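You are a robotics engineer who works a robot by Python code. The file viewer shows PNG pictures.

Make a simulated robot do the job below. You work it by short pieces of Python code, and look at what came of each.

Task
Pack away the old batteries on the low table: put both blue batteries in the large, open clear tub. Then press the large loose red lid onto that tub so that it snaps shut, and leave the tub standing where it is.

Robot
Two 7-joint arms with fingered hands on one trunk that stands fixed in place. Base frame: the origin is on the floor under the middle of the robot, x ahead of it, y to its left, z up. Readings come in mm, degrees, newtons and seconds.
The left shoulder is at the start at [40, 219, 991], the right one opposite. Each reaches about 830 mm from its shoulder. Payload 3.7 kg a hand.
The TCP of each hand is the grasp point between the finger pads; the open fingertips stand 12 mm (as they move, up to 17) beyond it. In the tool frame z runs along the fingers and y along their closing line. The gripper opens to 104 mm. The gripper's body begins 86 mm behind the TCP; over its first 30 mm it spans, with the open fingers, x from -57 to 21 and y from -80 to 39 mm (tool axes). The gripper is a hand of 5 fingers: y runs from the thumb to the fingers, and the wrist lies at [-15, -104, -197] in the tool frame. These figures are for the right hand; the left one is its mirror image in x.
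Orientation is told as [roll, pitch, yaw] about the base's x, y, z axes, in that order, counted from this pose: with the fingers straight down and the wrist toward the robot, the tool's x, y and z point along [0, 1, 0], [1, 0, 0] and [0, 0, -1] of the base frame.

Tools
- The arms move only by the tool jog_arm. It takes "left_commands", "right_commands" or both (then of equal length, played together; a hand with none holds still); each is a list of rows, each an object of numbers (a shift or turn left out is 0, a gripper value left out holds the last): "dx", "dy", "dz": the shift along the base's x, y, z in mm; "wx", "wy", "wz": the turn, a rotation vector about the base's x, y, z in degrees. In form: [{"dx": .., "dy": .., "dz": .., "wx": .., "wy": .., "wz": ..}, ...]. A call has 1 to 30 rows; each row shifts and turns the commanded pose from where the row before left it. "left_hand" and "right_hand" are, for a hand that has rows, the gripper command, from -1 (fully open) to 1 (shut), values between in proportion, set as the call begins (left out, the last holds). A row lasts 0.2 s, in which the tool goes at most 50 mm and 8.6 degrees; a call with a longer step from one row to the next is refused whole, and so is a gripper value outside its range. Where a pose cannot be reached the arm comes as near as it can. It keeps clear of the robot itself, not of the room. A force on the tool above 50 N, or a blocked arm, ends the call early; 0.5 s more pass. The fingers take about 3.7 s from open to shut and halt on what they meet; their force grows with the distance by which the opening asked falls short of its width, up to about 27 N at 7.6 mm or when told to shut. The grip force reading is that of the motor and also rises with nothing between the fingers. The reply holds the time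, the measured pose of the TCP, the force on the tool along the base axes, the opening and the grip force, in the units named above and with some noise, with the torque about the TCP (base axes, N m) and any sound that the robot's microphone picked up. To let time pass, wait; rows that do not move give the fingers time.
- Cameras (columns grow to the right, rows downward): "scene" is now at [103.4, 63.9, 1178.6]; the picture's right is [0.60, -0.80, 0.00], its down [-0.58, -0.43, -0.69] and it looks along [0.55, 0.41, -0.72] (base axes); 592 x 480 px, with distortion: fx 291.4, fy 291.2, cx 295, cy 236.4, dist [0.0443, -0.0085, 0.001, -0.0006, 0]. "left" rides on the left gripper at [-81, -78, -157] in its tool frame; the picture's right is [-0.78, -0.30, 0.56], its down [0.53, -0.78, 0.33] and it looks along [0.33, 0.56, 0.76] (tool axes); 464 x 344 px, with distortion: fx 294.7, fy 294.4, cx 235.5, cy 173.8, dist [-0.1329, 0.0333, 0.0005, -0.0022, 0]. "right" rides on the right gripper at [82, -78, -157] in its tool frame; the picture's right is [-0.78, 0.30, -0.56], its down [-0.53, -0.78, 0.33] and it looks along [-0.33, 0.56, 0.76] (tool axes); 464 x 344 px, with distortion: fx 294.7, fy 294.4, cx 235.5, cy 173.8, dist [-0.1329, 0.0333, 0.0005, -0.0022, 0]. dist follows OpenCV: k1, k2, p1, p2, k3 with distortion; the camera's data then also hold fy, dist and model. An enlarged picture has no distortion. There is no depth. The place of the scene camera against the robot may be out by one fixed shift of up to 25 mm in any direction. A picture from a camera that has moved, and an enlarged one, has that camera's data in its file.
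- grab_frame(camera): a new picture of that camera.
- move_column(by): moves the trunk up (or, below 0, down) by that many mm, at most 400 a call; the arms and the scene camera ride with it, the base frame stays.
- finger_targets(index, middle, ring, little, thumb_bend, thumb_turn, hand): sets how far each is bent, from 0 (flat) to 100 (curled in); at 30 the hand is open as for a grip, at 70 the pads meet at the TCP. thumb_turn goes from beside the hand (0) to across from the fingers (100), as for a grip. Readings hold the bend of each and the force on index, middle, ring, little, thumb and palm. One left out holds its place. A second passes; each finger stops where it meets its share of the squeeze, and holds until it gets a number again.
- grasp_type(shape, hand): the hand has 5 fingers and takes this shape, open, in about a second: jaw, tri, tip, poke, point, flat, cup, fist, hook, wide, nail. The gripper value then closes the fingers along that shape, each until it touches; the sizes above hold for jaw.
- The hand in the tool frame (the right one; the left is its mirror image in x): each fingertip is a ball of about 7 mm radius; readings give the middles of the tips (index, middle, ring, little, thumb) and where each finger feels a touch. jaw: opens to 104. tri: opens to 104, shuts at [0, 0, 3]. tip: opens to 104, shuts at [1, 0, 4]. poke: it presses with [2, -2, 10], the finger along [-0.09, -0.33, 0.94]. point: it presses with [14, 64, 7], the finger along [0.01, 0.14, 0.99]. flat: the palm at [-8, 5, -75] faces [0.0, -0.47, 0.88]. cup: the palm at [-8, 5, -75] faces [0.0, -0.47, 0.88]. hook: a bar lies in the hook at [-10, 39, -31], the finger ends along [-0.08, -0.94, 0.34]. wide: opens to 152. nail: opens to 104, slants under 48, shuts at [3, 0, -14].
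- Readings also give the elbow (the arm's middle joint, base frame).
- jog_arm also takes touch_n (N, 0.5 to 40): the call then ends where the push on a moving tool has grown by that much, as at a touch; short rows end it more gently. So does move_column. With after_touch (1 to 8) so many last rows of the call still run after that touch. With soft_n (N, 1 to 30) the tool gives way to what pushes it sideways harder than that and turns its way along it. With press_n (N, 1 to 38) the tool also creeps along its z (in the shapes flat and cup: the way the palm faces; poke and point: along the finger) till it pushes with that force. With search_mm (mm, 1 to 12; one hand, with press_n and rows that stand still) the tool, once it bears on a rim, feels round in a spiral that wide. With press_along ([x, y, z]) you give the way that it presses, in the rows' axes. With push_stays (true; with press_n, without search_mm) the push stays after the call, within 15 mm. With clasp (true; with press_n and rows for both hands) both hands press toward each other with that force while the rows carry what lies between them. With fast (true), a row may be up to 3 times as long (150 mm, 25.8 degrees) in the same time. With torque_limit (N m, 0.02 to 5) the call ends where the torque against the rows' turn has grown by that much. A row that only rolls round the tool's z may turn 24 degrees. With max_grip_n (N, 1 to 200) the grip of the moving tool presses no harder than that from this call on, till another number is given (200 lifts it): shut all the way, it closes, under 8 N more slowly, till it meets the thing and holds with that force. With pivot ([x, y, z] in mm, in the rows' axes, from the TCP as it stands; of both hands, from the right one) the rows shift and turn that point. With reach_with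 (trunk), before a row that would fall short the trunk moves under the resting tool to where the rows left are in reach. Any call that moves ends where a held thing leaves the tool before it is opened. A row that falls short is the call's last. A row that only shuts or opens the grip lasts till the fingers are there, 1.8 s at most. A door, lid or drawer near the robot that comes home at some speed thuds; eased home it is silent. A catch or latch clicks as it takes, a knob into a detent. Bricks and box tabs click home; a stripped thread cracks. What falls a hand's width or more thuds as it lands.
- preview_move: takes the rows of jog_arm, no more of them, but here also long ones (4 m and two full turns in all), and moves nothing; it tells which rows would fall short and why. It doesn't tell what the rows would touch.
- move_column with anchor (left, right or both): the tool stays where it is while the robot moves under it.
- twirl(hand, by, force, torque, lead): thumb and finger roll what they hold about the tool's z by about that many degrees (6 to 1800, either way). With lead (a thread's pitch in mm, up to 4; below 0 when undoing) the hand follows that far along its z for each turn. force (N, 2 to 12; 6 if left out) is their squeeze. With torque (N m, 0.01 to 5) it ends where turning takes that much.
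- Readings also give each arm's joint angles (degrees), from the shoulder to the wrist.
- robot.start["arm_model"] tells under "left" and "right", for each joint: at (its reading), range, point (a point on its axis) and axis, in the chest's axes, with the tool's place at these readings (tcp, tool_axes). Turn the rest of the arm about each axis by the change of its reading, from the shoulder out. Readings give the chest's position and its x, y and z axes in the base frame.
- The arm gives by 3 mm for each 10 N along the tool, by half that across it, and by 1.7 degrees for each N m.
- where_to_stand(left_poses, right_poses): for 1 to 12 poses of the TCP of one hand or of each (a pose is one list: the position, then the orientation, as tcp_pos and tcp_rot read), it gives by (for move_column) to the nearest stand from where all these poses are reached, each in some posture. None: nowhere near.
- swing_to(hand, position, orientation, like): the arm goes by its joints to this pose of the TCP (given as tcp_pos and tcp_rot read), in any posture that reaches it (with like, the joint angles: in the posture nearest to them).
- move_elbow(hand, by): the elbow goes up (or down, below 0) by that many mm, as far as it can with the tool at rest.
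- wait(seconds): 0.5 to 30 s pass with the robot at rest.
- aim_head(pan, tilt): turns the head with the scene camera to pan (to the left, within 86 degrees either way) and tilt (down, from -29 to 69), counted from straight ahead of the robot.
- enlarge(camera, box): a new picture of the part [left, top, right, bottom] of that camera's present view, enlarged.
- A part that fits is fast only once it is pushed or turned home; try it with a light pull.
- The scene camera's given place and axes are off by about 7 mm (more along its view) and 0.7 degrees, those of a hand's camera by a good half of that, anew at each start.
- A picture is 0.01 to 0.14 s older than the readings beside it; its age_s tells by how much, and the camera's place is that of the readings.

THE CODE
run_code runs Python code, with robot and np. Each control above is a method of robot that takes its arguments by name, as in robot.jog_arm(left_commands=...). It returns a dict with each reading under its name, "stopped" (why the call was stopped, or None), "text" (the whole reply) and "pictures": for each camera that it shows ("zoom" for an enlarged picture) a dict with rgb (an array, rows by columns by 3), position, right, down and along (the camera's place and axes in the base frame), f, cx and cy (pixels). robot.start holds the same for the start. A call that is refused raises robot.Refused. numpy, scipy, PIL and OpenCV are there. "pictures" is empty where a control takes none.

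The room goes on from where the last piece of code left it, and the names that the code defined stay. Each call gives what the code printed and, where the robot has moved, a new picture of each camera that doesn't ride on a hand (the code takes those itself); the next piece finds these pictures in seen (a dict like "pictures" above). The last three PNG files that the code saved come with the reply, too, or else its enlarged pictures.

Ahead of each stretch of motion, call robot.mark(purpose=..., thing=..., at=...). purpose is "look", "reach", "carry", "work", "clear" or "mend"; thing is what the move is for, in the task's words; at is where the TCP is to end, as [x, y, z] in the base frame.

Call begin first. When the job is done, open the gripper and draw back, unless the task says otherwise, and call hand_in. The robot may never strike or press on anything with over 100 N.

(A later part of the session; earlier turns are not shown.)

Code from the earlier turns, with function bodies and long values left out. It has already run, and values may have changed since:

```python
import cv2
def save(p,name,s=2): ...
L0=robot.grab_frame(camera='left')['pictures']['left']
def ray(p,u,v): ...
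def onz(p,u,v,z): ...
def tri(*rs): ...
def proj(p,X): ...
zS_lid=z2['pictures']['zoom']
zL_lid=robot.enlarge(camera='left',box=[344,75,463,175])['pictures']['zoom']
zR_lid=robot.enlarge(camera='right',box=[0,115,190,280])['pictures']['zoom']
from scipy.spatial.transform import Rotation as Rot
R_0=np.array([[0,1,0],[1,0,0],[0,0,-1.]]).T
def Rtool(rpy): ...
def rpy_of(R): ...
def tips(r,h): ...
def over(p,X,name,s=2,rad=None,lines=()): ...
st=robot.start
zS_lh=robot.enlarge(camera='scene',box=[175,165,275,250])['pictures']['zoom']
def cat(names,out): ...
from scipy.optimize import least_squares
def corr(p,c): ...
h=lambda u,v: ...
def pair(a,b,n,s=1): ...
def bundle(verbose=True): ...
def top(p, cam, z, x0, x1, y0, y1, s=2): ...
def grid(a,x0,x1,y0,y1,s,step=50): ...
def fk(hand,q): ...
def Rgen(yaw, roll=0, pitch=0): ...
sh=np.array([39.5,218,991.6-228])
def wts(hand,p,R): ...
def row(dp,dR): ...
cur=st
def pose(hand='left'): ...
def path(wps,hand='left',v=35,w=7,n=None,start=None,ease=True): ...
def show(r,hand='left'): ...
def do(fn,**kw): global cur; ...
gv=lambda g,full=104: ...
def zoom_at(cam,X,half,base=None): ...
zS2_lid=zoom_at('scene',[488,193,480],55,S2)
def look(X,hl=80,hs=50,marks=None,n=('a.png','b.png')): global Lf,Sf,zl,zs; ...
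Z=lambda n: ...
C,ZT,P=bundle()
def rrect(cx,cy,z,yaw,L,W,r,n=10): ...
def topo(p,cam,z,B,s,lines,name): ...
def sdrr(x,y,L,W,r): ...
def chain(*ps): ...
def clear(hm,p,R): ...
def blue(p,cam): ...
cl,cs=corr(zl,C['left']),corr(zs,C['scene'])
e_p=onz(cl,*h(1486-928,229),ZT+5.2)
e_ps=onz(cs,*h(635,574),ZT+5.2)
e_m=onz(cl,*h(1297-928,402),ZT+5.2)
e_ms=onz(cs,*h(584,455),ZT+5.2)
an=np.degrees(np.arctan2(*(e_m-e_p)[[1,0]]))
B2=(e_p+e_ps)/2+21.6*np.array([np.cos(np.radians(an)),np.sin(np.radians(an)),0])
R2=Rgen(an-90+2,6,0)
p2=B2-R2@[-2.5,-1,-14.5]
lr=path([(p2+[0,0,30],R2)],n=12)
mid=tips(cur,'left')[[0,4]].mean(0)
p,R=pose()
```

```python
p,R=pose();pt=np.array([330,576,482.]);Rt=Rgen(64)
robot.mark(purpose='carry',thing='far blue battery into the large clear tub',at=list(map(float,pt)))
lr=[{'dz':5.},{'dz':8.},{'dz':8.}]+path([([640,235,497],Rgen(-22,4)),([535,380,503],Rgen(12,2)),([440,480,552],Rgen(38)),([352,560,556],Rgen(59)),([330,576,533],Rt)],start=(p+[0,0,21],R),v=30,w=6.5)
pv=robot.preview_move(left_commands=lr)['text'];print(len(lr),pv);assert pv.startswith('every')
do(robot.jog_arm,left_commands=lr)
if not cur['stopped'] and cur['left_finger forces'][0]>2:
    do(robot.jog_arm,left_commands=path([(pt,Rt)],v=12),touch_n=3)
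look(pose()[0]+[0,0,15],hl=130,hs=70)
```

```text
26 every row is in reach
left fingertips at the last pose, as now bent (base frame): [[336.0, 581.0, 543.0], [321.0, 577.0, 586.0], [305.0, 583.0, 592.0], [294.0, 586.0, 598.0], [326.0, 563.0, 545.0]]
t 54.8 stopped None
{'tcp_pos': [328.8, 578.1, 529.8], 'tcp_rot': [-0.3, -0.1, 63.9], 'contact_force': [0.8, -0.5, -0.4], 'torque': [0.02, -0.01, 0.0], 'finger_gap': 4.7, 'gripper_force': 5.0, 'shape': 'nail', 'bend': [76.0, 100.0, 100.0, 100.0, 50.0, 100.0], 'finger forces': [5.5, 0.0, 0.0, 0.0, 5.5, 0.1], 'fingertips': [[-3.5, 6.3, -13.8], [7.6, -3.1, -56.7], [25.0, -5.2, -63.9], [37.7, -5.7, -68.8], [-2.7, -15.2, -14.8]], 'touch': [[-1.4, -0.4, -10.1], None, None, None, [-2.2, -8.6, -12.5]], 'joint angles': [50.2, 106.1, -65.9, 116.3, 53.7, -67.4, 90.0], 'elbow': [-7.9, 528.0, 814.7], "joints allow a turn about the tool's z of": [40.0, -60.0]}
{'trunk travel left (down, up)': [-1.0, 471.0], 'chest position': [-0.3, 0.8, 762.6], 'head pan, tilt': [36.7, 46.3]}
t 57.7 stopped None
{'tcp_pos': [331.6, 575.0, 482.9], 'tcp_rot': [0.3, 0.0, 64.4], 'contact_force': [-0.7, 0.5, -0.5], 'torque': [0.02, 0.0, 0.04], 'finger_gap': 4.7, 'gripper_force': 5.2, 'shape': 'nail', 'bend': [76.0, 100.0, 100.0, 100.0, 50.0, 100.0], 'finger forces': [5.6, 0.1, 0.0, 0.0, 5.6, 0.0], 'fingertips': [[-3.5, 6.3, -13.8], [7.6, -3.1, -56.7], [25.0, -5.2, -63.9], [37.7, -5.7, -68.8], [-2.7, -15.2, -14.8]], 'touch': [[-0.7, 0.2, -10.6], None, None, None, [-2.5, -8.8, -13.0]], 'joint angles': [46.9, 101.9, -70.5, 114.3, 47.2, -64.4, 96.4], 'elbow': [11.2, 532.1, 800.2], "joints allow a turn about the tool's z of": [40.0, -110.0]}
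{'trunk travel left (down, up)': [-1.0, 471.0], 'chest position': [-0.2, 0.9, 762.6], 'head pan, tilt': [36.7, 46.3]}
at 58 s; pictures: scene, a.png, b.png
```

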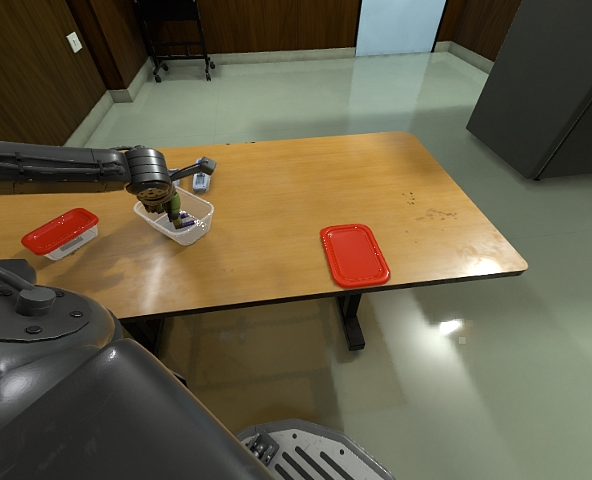

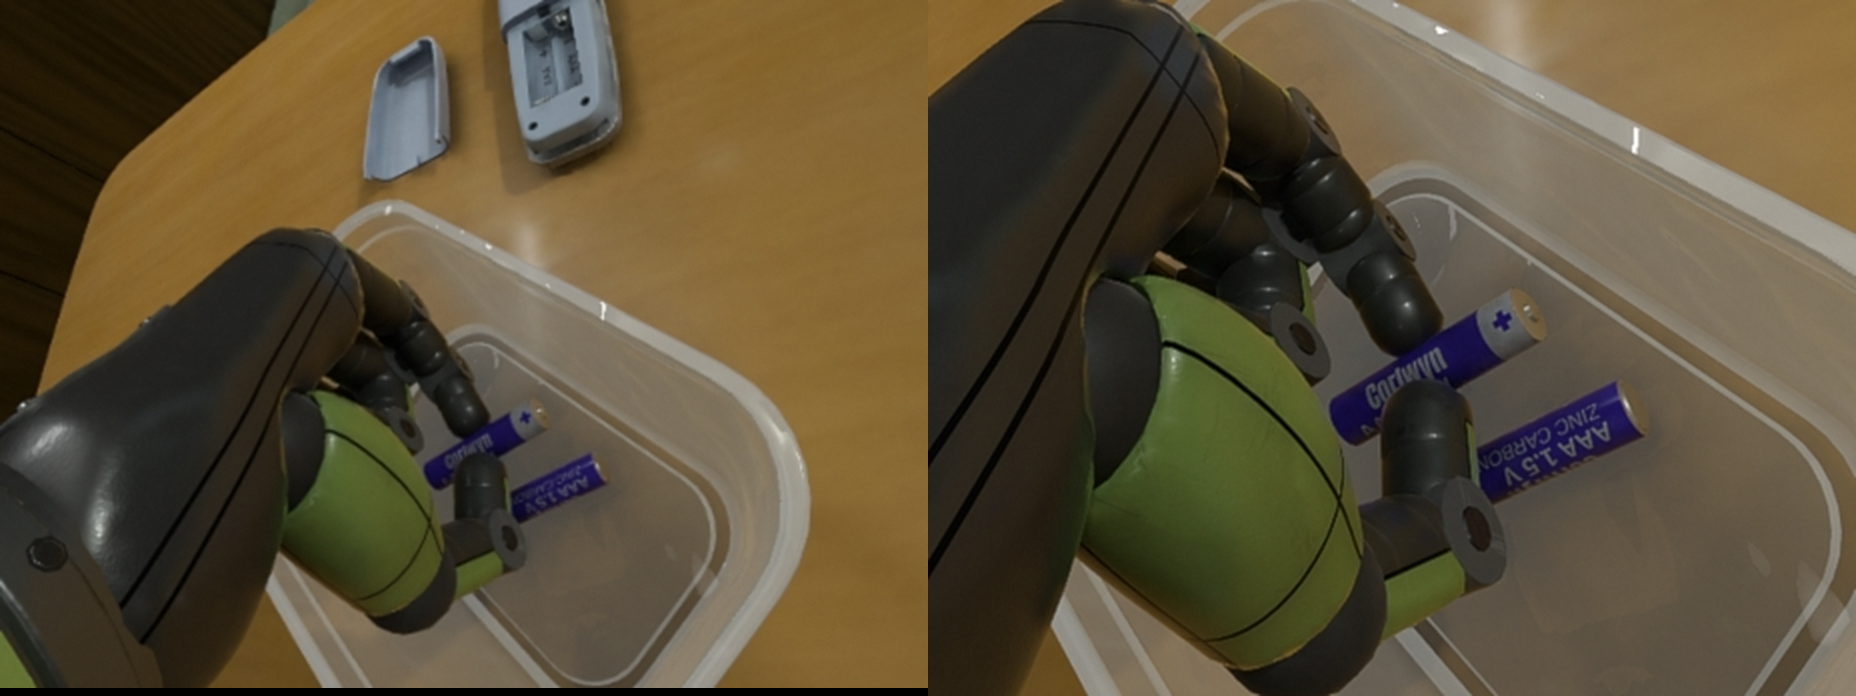

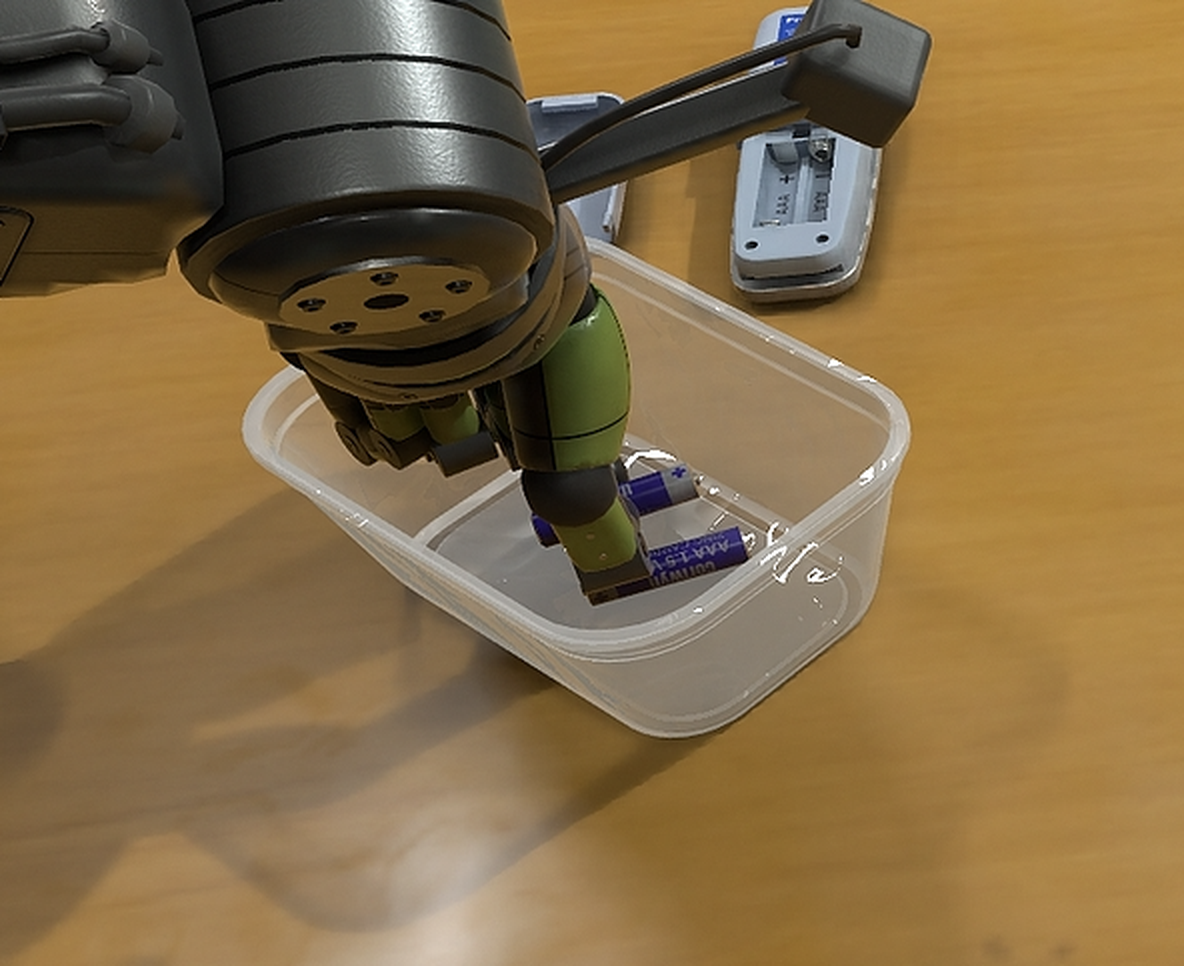

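```python
L7,zL7,zS7=Lf,zl,zs
robot.mark(purpose='clear',thing='far blue battery in the large clear tub',at=[336,566,572])
do(robot.jog_arm,left_commands=Z(1),left_hand=gv(18))
do(robot.jog_arm,left_commands=path([([331,574,530],Rt),([336,566,572],Rt)],v=22))
look(np.array([331,556,500.]),hl=130,hs=60)
L8,zL8,zS8=Lf,zl,zs
zS8_lid=zoom_at('scene',[488,193,480],55,Sf)
def red_edge(p,near=None):
    a=p['rgb'].astype(float);sc=cv2.GaussianBlur((a[...,0]-a[...,1])/(a[...,0]+a[...,1]+10),(0,0),0.7)
    m=(sc>0.38).astype(np.uint8);m=cv2.morphologyEx(m,cv2.MORPH_CLOSE,np.ones((5,5),np.uint8))
    cs,_=cv2.findContours(m,cv2.RETR_EXTERNAL,cv2.CHAIN_APPROX_NONE);c=max(cs,key=cv2.contourArea)[:,0].astype(float)
    H,W=m.shape;return c[(c[:,0]>2)&(c[:,0]<W-3)&(c[:,1]>2)&(c[:,1]<H-3)]
def rays(p,uv):
    rs=[ray(p,*q) for q in uv];return rs[0][0],np.array([r[1] for r in rs])
def lid_sd(o,D,cx,cy,z0,yaw,L,W,r,H,e,tilt=(0,0)):
    Rl=Rot.from_euler('xyz',[tilt[0],tilt[1],yaw],degrees=True).as_matrix()
    o=(o-[cx,cy,z0])@Rl;D=D@Rl
    prof=[(0,0)]+[(H-e+e*np.sin(a),e*(1-np.cos(a))) for a in np.linspace(0,np.pi/2,7)]
    out=[]
    for z,ins in prof:
        X=o+D*((z-o[2])/D[:,2])[:,None];out.append(sdrr(X[:,0],X[:,1],L,W,r)+ins)
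    return np.min(out,0)
VL=[rays(corr(p,C[c]),red_edge(p)[::4]) for p,c in [(zS_lid,'scene'),(zS2_lid,'scene'),(zS8_lid,'scene'),(zL_lid,'left'),(zR_lid,'right')]]
for e in (2,4):
    s=least_squares(lambda x:np.concatenate([lid_sd(o,D,x[0],x[1],ZT,*x[2:],e) for o,D in VL]),[488,193,44,170,117,30,11],loss='cauchy',f_scale=0.5)
    print(e,s.x,np.median(np.abs(s.fun)))
LID=s.x
```

```text
t 59.0 stopped None
{'tcp_pos': [331.7, 574.8, 483.1], 'tcp_rot': [0.2, 0.0, 64.4], 'contact_force': [0.1, -0.4, 0.7], 'mean force': [0.38, -0.06, 0.06], 'torque': [0.05, 0.01, -0.01], 'finger_gap': 19.5, 'gripper_force': 0.1, 'shape': 'nail', 'bend': [72.0, 93.0, 96.0, 97.0, 50.0, 100.0], 'finger forces': [0.0, 0.0, 0.1, 0.0, 0.0, 0.0], 'fingertips': [[-3.5, 17.1, -14.0], [8.0, -4.1, -47.7], [25.3, -6.6, -56.2], [35.5, -7.7, -63.0], [-3.0, -17.6, -14.5]], 'joint angles': [47.0, 101.9, -70.5, 114.3, 47.2, -64.4, 96.4], 'elbow': [11.2, 532.1, 800.2], "joints allow a turn about the tool's z of": [40.0, -110.0]}
{'trunk travel left (down, up)': [-1.0, 471.0], 'chest position': [-0.2, 0.8, 762.6], 'head pan, tilt': [36.7, 46.3]}
t 60.8 stopped None
{'tcp_pos': [335.5, 566.1, 571.2], 'tcp_rot': [0.2, 0.0, 63.8], 'contact_force': [0.5, 0.1, 0.6], 'torque': [-0.03, 0.0, 0.01], 'finger_gap': 19.1, 'gripper_force': 0.0, 'shape': 'nail', 'bend': [72.0, 93.0, 95.0, 96.0, 50.0, 100.0], 'finger forces': [0.0, 0.0, 0.1, 0.1, 0.1, 0.1], 'fingertips': [[-3.5, 17.1, -14.0], [8.0, -4.1, -47.7], [24.7, -7.0, -54.4], [36.4, -7.5, -62.5], [-3.0, -17.6, -14.5]], 'joint angles': [55.3, 105.2, -61.4, 117.5, 57.9, -76.2, 85.3], 'elbow': [-9.6, 529.0, 810.9], "joints allow a turn about the tool's z of": [170.0, -50.0]}
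{'trunk travel left (down, up)': [-1.0, 471.0], 'chest position': [-1.5, -0.2, 765.3], 'head pan, tilt': [36.7, 46.3]}
2 [490.1 194.9  44.9 168.9 116.3  29.1   7.4] 0.17290707081988654
4 [490.3 194.9  44.9 169.  116.5  29.2   8.4] 0.17192149243242238
at 61 s; pictures: scene, a.png, b.png
```

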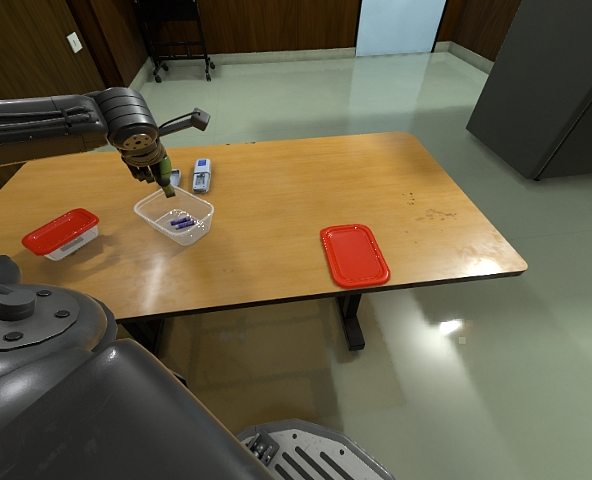

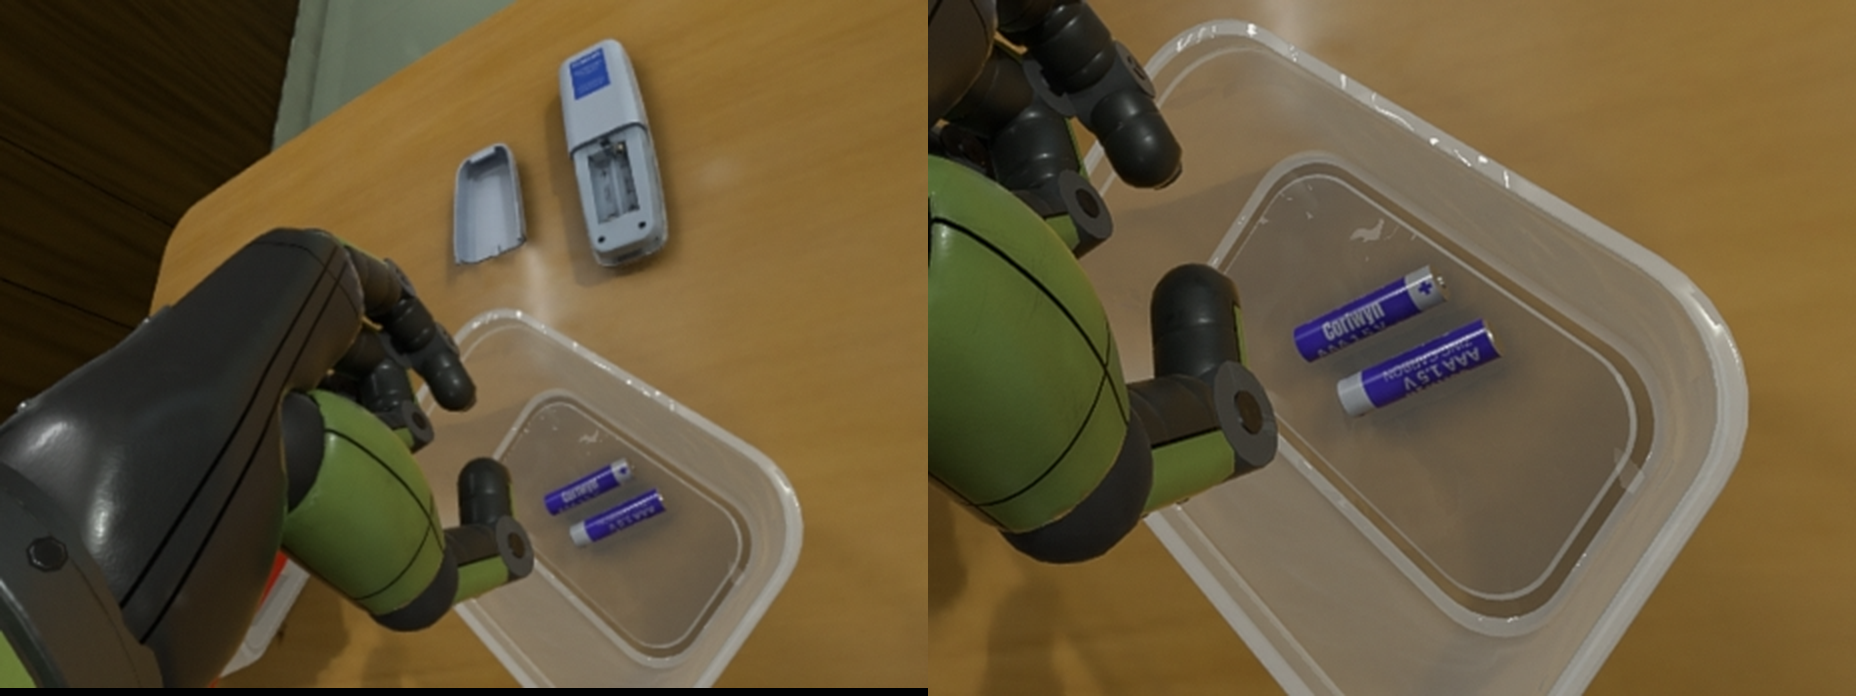

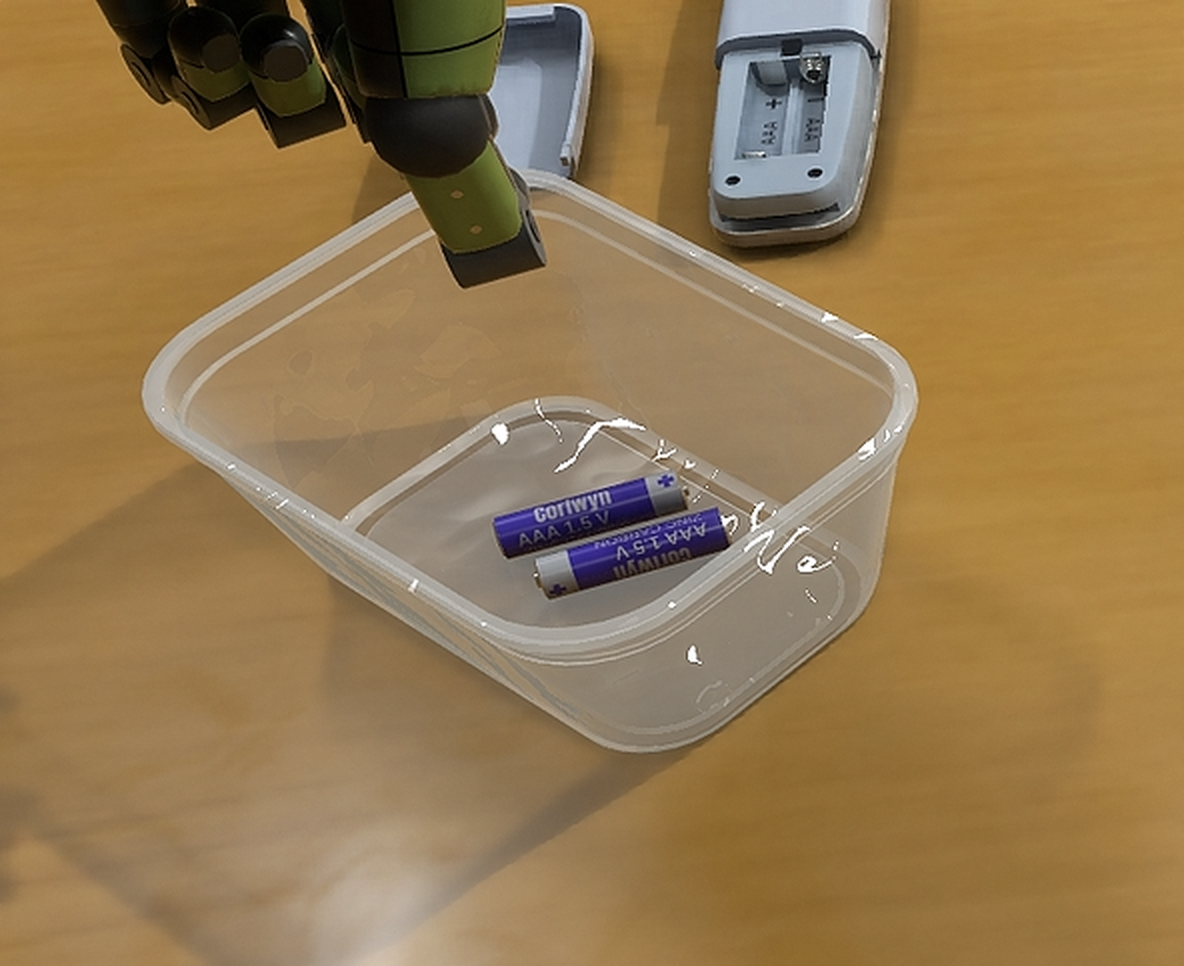

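```python
RL_=Rgen(LID[2]-90,0,0);pl=np.array([LID[0],LID[1],483])-RL_@[2,0,0]
robot.mark(purpose='reach',thing='large loose red lid',at=list(map(float,pl)))
do(robot.grasp_type,shape='wide',hand='left')
lr=path([([430,390,585],Rgen(8)),([pl[0]-3,pl[1]+14,548],Rgen(-42)),([pl[0],pl[1],520],RL_)],v=35,w=7)
pv=robot.preview_move(left_commands=lr)['text'];print(len(lr),pv);assert pv.startswith('every')
do(robot.jog_arm,left_commands=lr,left_hand=gv(128,152))
print(tips(cur,'left'))
look(pl+[0,0,15],hl=150,hs=70)
```

```text
t 61.7 stopped None
{'tcp_pos': [335.2, 566.3, 570.3], 'tcp_rot': [0.2, 0.0, 63.8], 'contact_force': [0.5, 0.0, -0.2], 'torque': [-0.01, 0.02, 0.03], 'finger_gap': 149.0, 'gripper_force': 0.1, 'shape': 'wide', 'bend': [17.0, 17.0, 17.0, 14.0, 0.0, 100.0], 'finger forces': [0.0, 0.0, 0.0, 0.0, 0.0, 0.0], 'fingertips': [[-4.1, 78.8, -12.0], [10.8, 80.4, -12.3], [28.9, 78.0, -14.2], [47.0, 69.5, -28.3], [1.3, -81.6, -13.3]], 'joint angles': [55.3, 105.2, -61.5, 117.5, 57.9, -76.1, 85.4], 'elbow': [-9.6, 529.0, 810.9]}
{'trunk travel left (down, up)': [-1.0, 471.0], 'chest position': [-1.5, -0.2, 765.3], 'head pan, tilt': [36.7, 46.3]}
19 every row is in reach
left fingertips at the last pose, as now bent (base frame): [[542.0, 135.0, 533.0], [554.0, 144.0, 532.0], [565.0, 159.0, 534.0], [571.0, 178.0, 548.0], [432.0, 252.0, 533.0]]
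t 66.0 stopped None
{'tcp_pos': [490.5, 194.0, 519.6], 'tcp_rot': [-0.1, 0.3, -45.1], 'contact_force': [0.5, 0.6, -0.5], 'torque': [0.0, -0.04, 0.02], 'finger_gap': 127.6, 'gripper_force': 0.1, 'shape': 'wide', 'bend': [23.0, 23.0, 22.0, 16.0, 0.0, 100.0], 'finger forces': [0.0, 0.1, 0.0, 0.0, 0.0, 0.0], 'fingertips': [[-5.6, 70.6, -5.0], [10.7, 72.4, -2.7], [27.5, 71.8, -7.6], [42.9, 67.5, -26.1], [0.2, -70.2, -4.8]], 'joint angles': [58.9, 55.3, -58.2, 107.2, 74.9, -63.3, 0.7], 'elbow': [214.4, 469.4, 672.7], "joints allow a turn about the tool's z of": [170.0, -160.0]}
{'trunk travel left (down, up)': [-1.0, 471.0], 'chest position': [0.9, -0.3, 764.3], 'head pan, tilt': [36.7, 46.3]}
[[536.4 140.  524.2]
 [549.2 150.3 521.9]
 [560.7 162.5 526.8]
 [568.7 176.4 545.3]
 [441.1 243.9 524.8]]
at 66 s; pictures: scene, a.png, b.png
```

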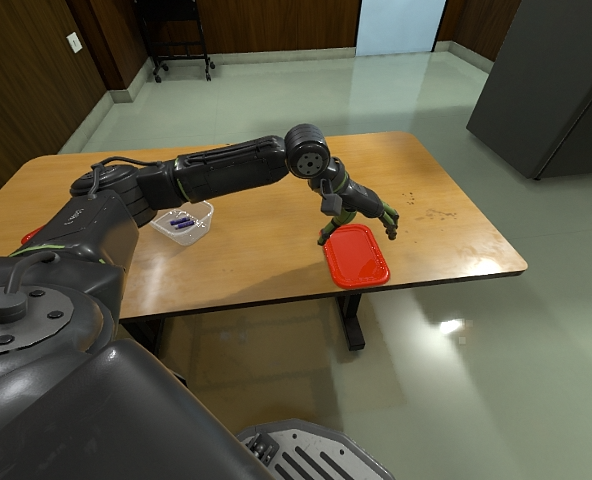

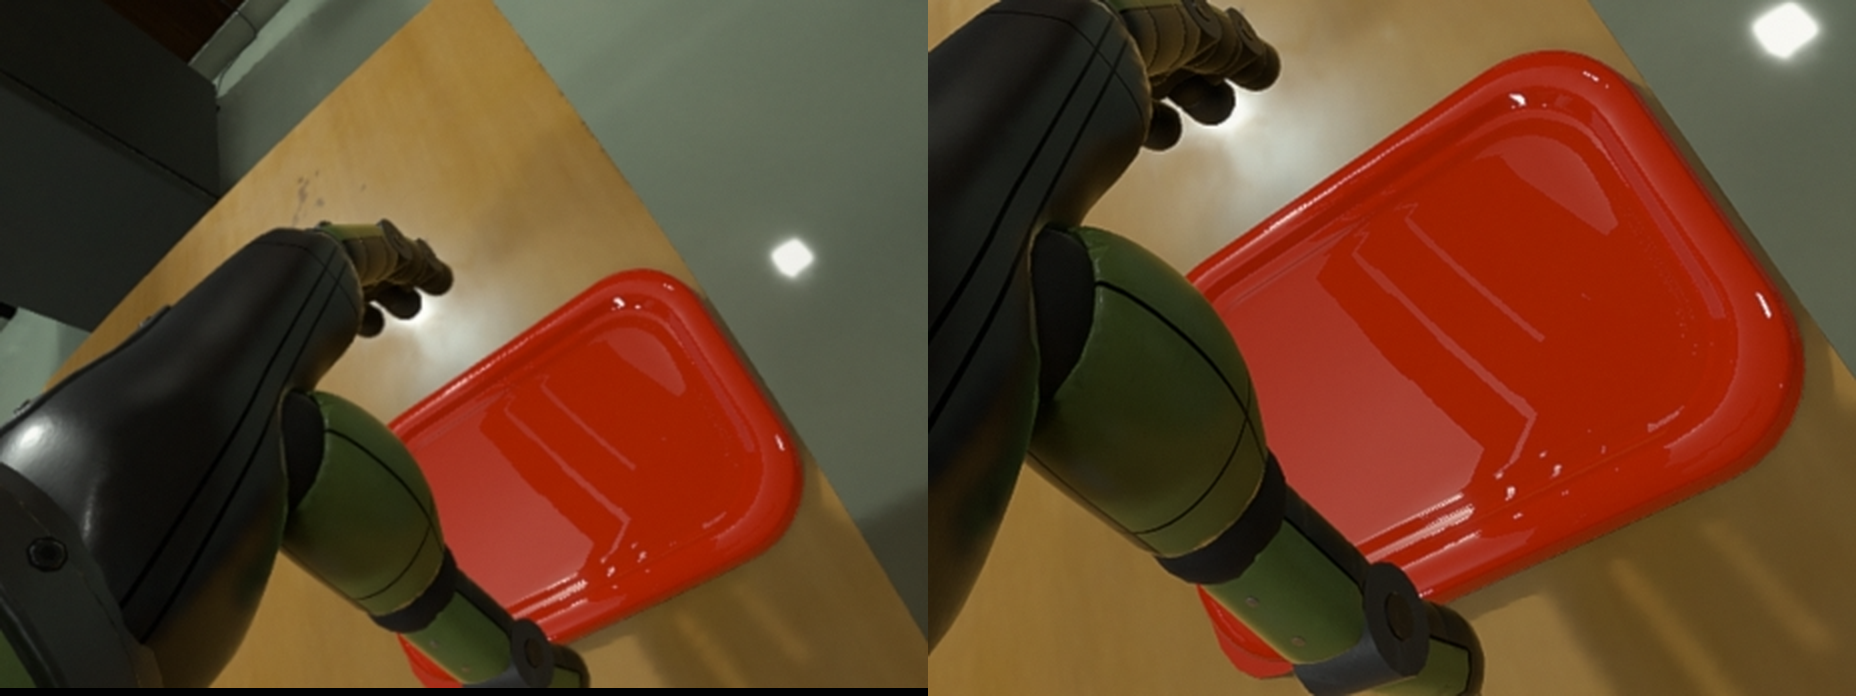

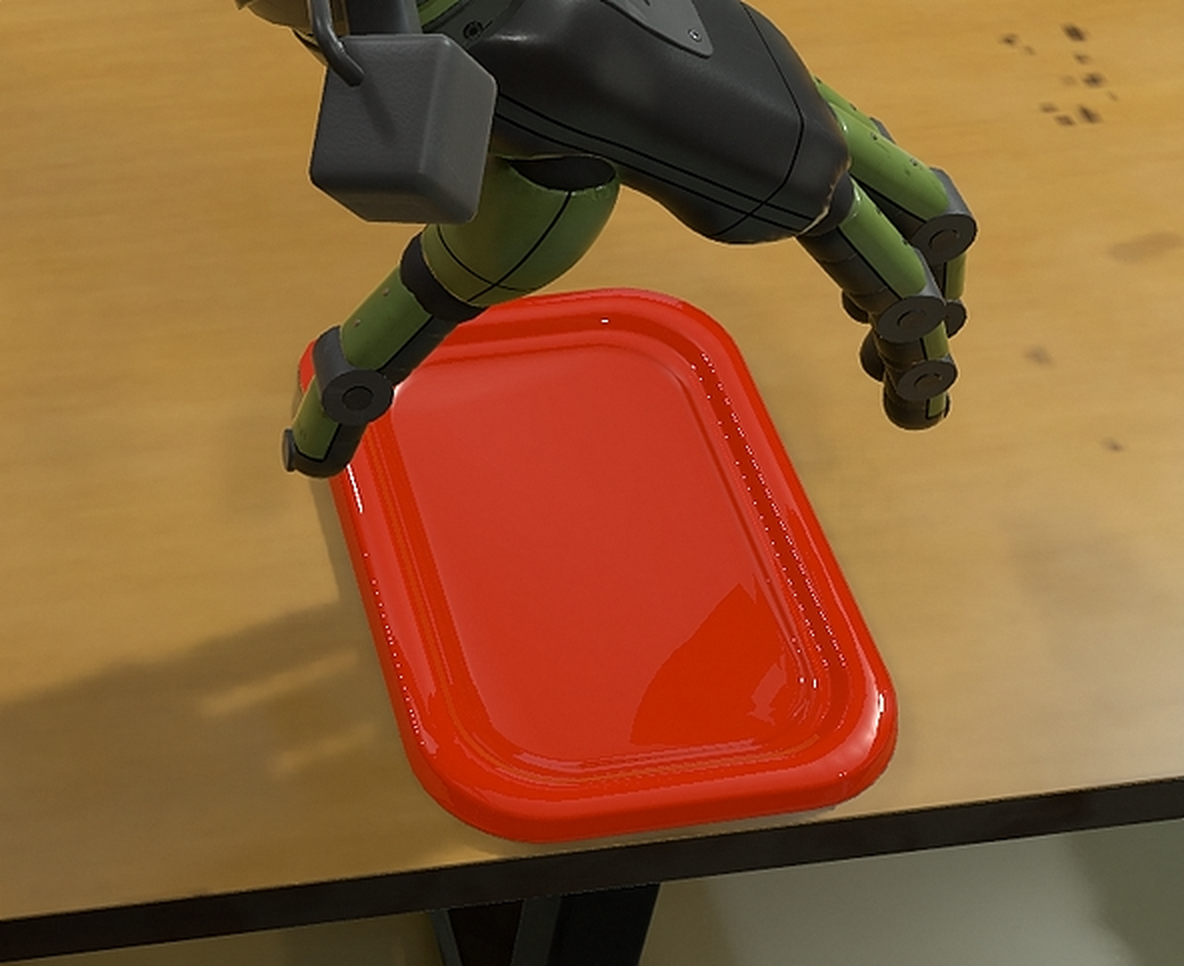

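```python
L9,zL9,zS9,cur9=Lf,zl,zs,cur
VL2=VL+[rays(corr(zL9,C['left']),red_edge(zL9)[::2])]
for e in (2,4):
    s=least_squares(lambda x:np.concatenate([lid_sd(o,D,x[0],x[1],x[7],*x[2:7],e) for o,D in VL2]),[*LID,ZT],loss='cauchy',f_scale=0.3)
    print(e,s.x,np.median(np.abs(s.fun)))
p,R=pose()
X,er=tri(ray(corr(zS9,C['scene']),*h(356,397)),ray(corr(zL9,C['left']),*h(1403-928,614)));ip=(X-p)@R;t=np.array(cur['left_fingertips'][4]);print('wide IP',ip,er,np.degrees(np.arctan2(ip[1]-t[1],t[2]-ip[2])))
X,er=tri(ray(corr(zS_lh,C['scene']),*h(395,718)),ray(corr(L0,C['left']),*h(540,600)));ip=(X-st['left_tcp_pos'])@R_0;t=np.array(st['left_fingertips'][4]);print('jaw IP',ip,er,np.degrees(np.arctan2(ip[1]-t[1],t[2]-ip[2])))
za=zoom_at('scene',tips(cur,'left')[0]+[0,0,10],40);zb=zoom_at('scene',[430,150,478],30);zc=zoom_at('left',[420,200,478],45)
save(za,'a.png');save(zb,'b.png');save(zc,'c.png')
```

```text
2 [490.4 194.9  44.9 168.1 115.9  29.1   8.6 473.4] 0.22790937598891559
4 [490.5 194.9  44.9 168.4 116.2  29.1   9.5 473.4] 0.23088087901227716
wide IP [ -8.6 -65.5 -27.6] [0.6905718945303737, 0.690571894530078] 11.624405985832412
jaw IP [ -9.7 -54.5 -19.4] [0.5664774779098176, 0.5664774779098336] 12.076163117853806
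at 66 s; pictures: a.png, b.png, c.png
```

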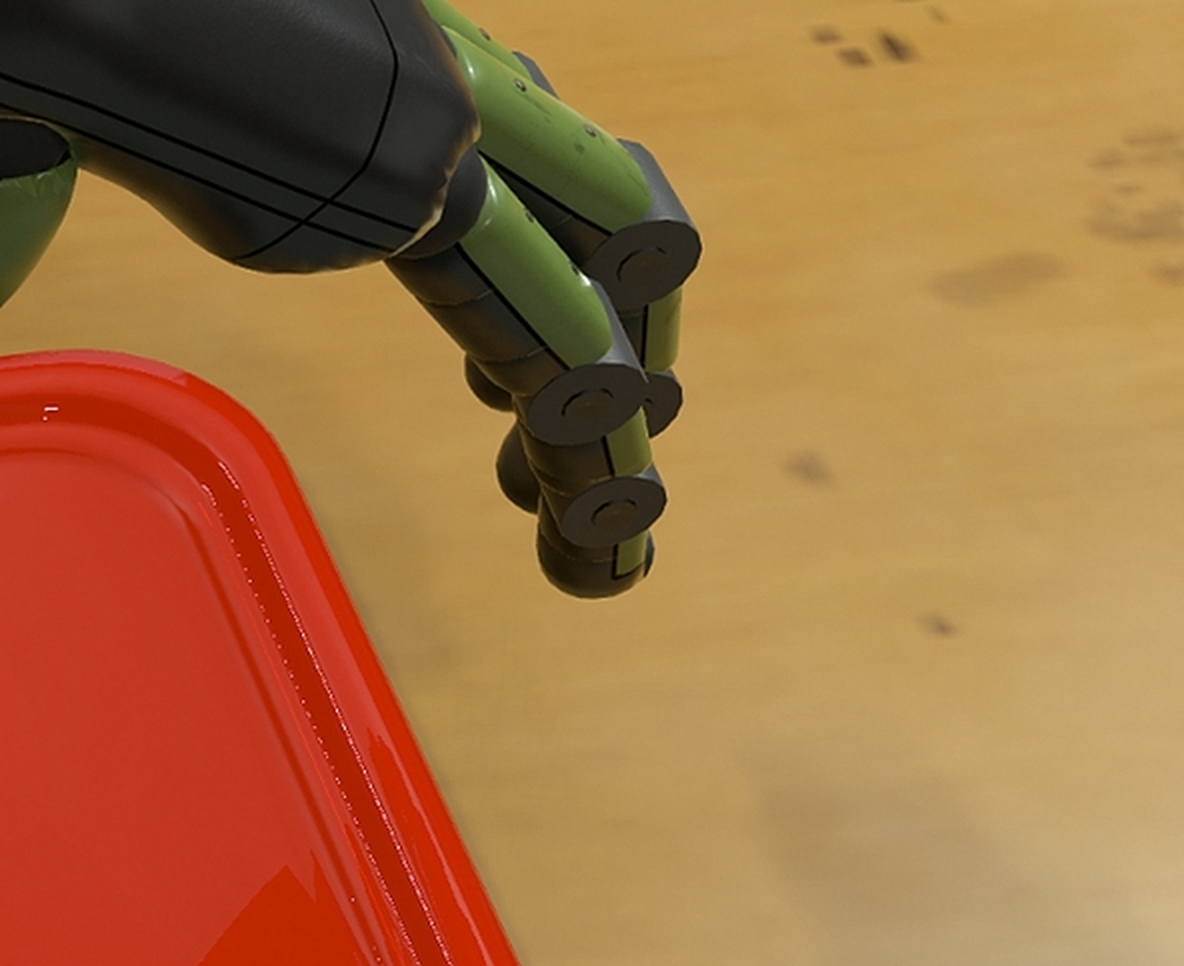

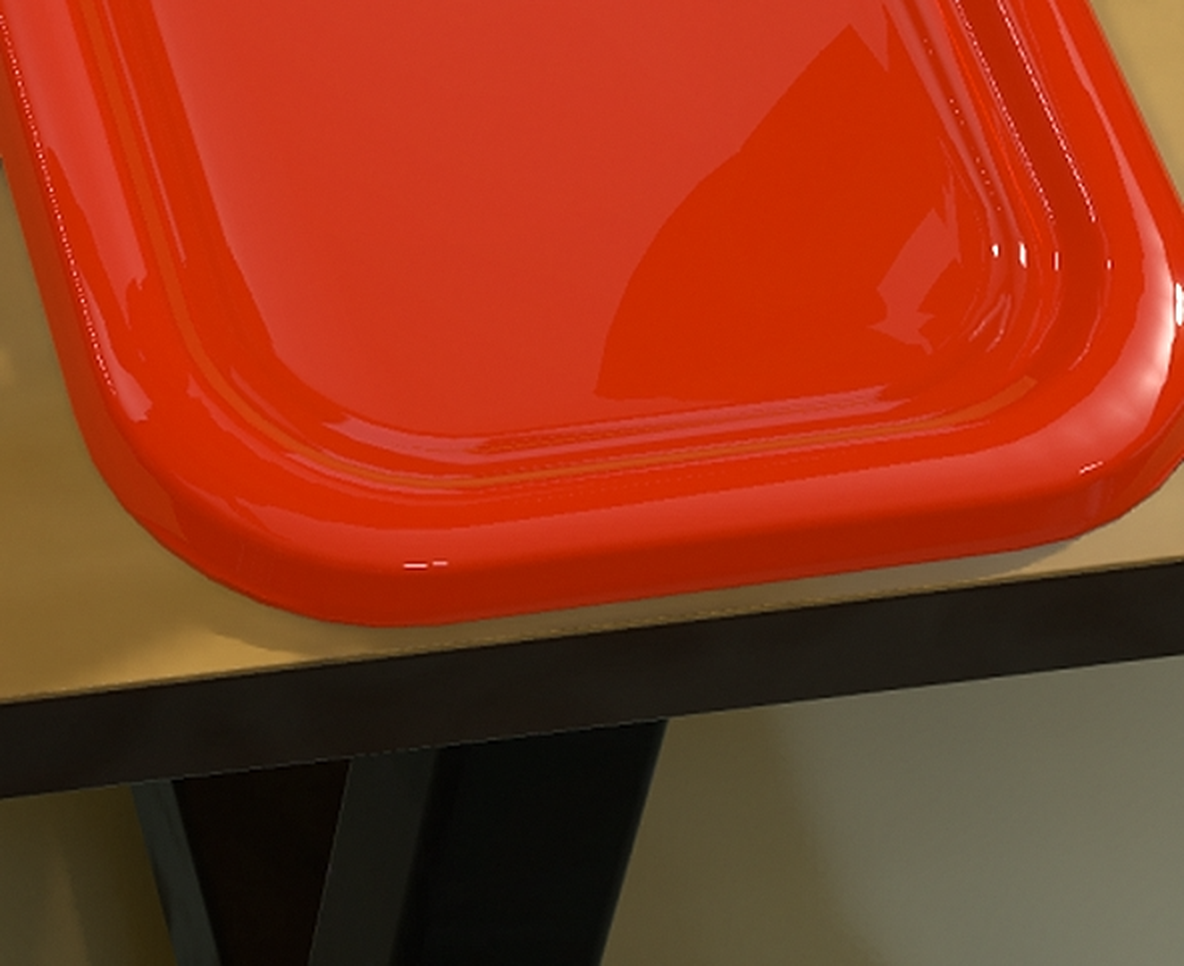

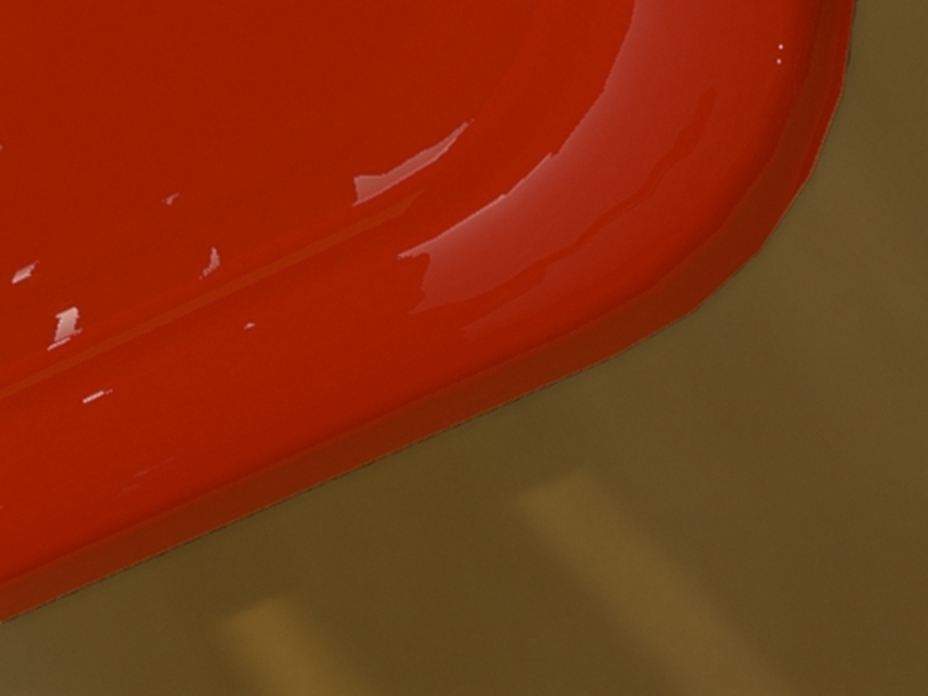

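```python
LID=np.array([490.4,194.9,44.9,168.5,116.1,29.1,9.0])
RL_=Rgen(LID[2]-90,-1.5,0.8);pl=np.array([LID[0],LID[1],0])-RL_@[3,0.5,0];pl[2]=480.0
do(robot.jog_arm,left_commands=path([(pl,RL_)],v=10),touch_n=3)
print(tips(cur,'left'))
do(robot.jog_arm,left_commands=Z(5),left_hand=1,max_grip_n=6,press_n=2,press_along=[0,0,-1])
p,R=pose();print(tips(cur,'left'));print([None if t is None else p+R@t for t in cur.get('left_touch',[])])
look(pl+[0,0,5],hl=180,hs=65)
```

```text
t 68.1 stopped None
{'tcp_pos': [486.9, 191.3, 482.1], 'tcp_rot': [-1.4, -1.2, -45.0], 'contact_force': [-0.3, 0.3, -0.3], 'torque': [0.0, 0.01, 0.0], 'finger_gap': 127.6, 'gripper_force': 0.0, 'shape': 'wide', 'bend': [23.0, 23.0, 22.0, 16.0, 0.0, 100.0], 'finger forces': [0.1, 0.1, 0.0, 0.0, 0.1, 0.0], 'fingertips': [[-5.6, 70.6, -5.0], [10.7, 72.4, -2.7], [27.5, 71.8, -7.6], [42.9, 67.5, -26.1], [0.2, -70.2, -4.8]], 'joint angles': [53.5, 55.7, -59.0, 106.1, 73.2, -56.9, -1.2], 'elbow': [200.7, 473.0, 659.4], "joints allow a turn about the tool's z of": [170.0, -160.0]}
{'trunk travel left (down, up)': [-1.0, 471.0], 'chest position': [0.9, -0.3, 764.3], 'head pan, tilt': [36.7, 46.3]}
[[532.9 137.6 488.7]
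 [545.7 147.8 486.1]
 [557.1 160.2 490.5]
 [565.  174.7 508.6]
 [437.4 241.2 485.4]]
t 70.8 stopped None
{'tcp_pos': [486.3, 191.9, 486.0], 'tcp_rot': [-1.5, -0.9, -45.2], 'contact_force': [-0.7, 1.0, 1.8], 'mean force': [-0.03, 0.04, 3.12], 'torque': [0.06, 0.04, 0.02], 'finger_gap': 115.2, 'gripper_force': 4.9, 'shape': 'wide', 'bend': [31.0, 30.0, 31.0, 34.0, 6.0, 97.0], 'finger forces': [1.2, 1.5, 1.7, 0.1, 4.4, 0.1], 'fingertips': [[-5.6, 60.2, 2.0], [11.5, 59.4, 2.7], [27.4, 57.4, -0.1], [42.6, 54.0, -17.6], [-0.5, -66.2, -2.9]], 'touch': [[-5.8, 55.3, 4.3], [10.4, 53.3, 2.6], [27.8, 53.5, 3.2], None, [-0.4, -61.2, 1.9]], 'joint angles': [54.0, 55.7, -58.8, 105.9, 73.7, -57.6, -1.2], 'elbow': [202.1, 473.1, 659.4], "joints allow a turn about the tool's z of": [170.0, -160.0]}
{'trunk travel left (down, up)': [-1.0, 471.0], 'chest position': [0.6, -0.4, 764.3], 'head pan, tilt': [36.7, 46.3]}
[[524.7 145.2 485.1]
 [536.3 157.8 483.9]
 [546.2 170.5 486.3]
 [554.7 184.1 503.3]
 [439.3 238.6 487.9]]
[array([521.1, 148.5, 482.7]), array([531.2, 161.3, 484. ]), array([543.7, 173.4, 482.9]), None, array([442.9, 235. , 483.2])]
at 71 s; pictures: scene, a.png, b.png
```

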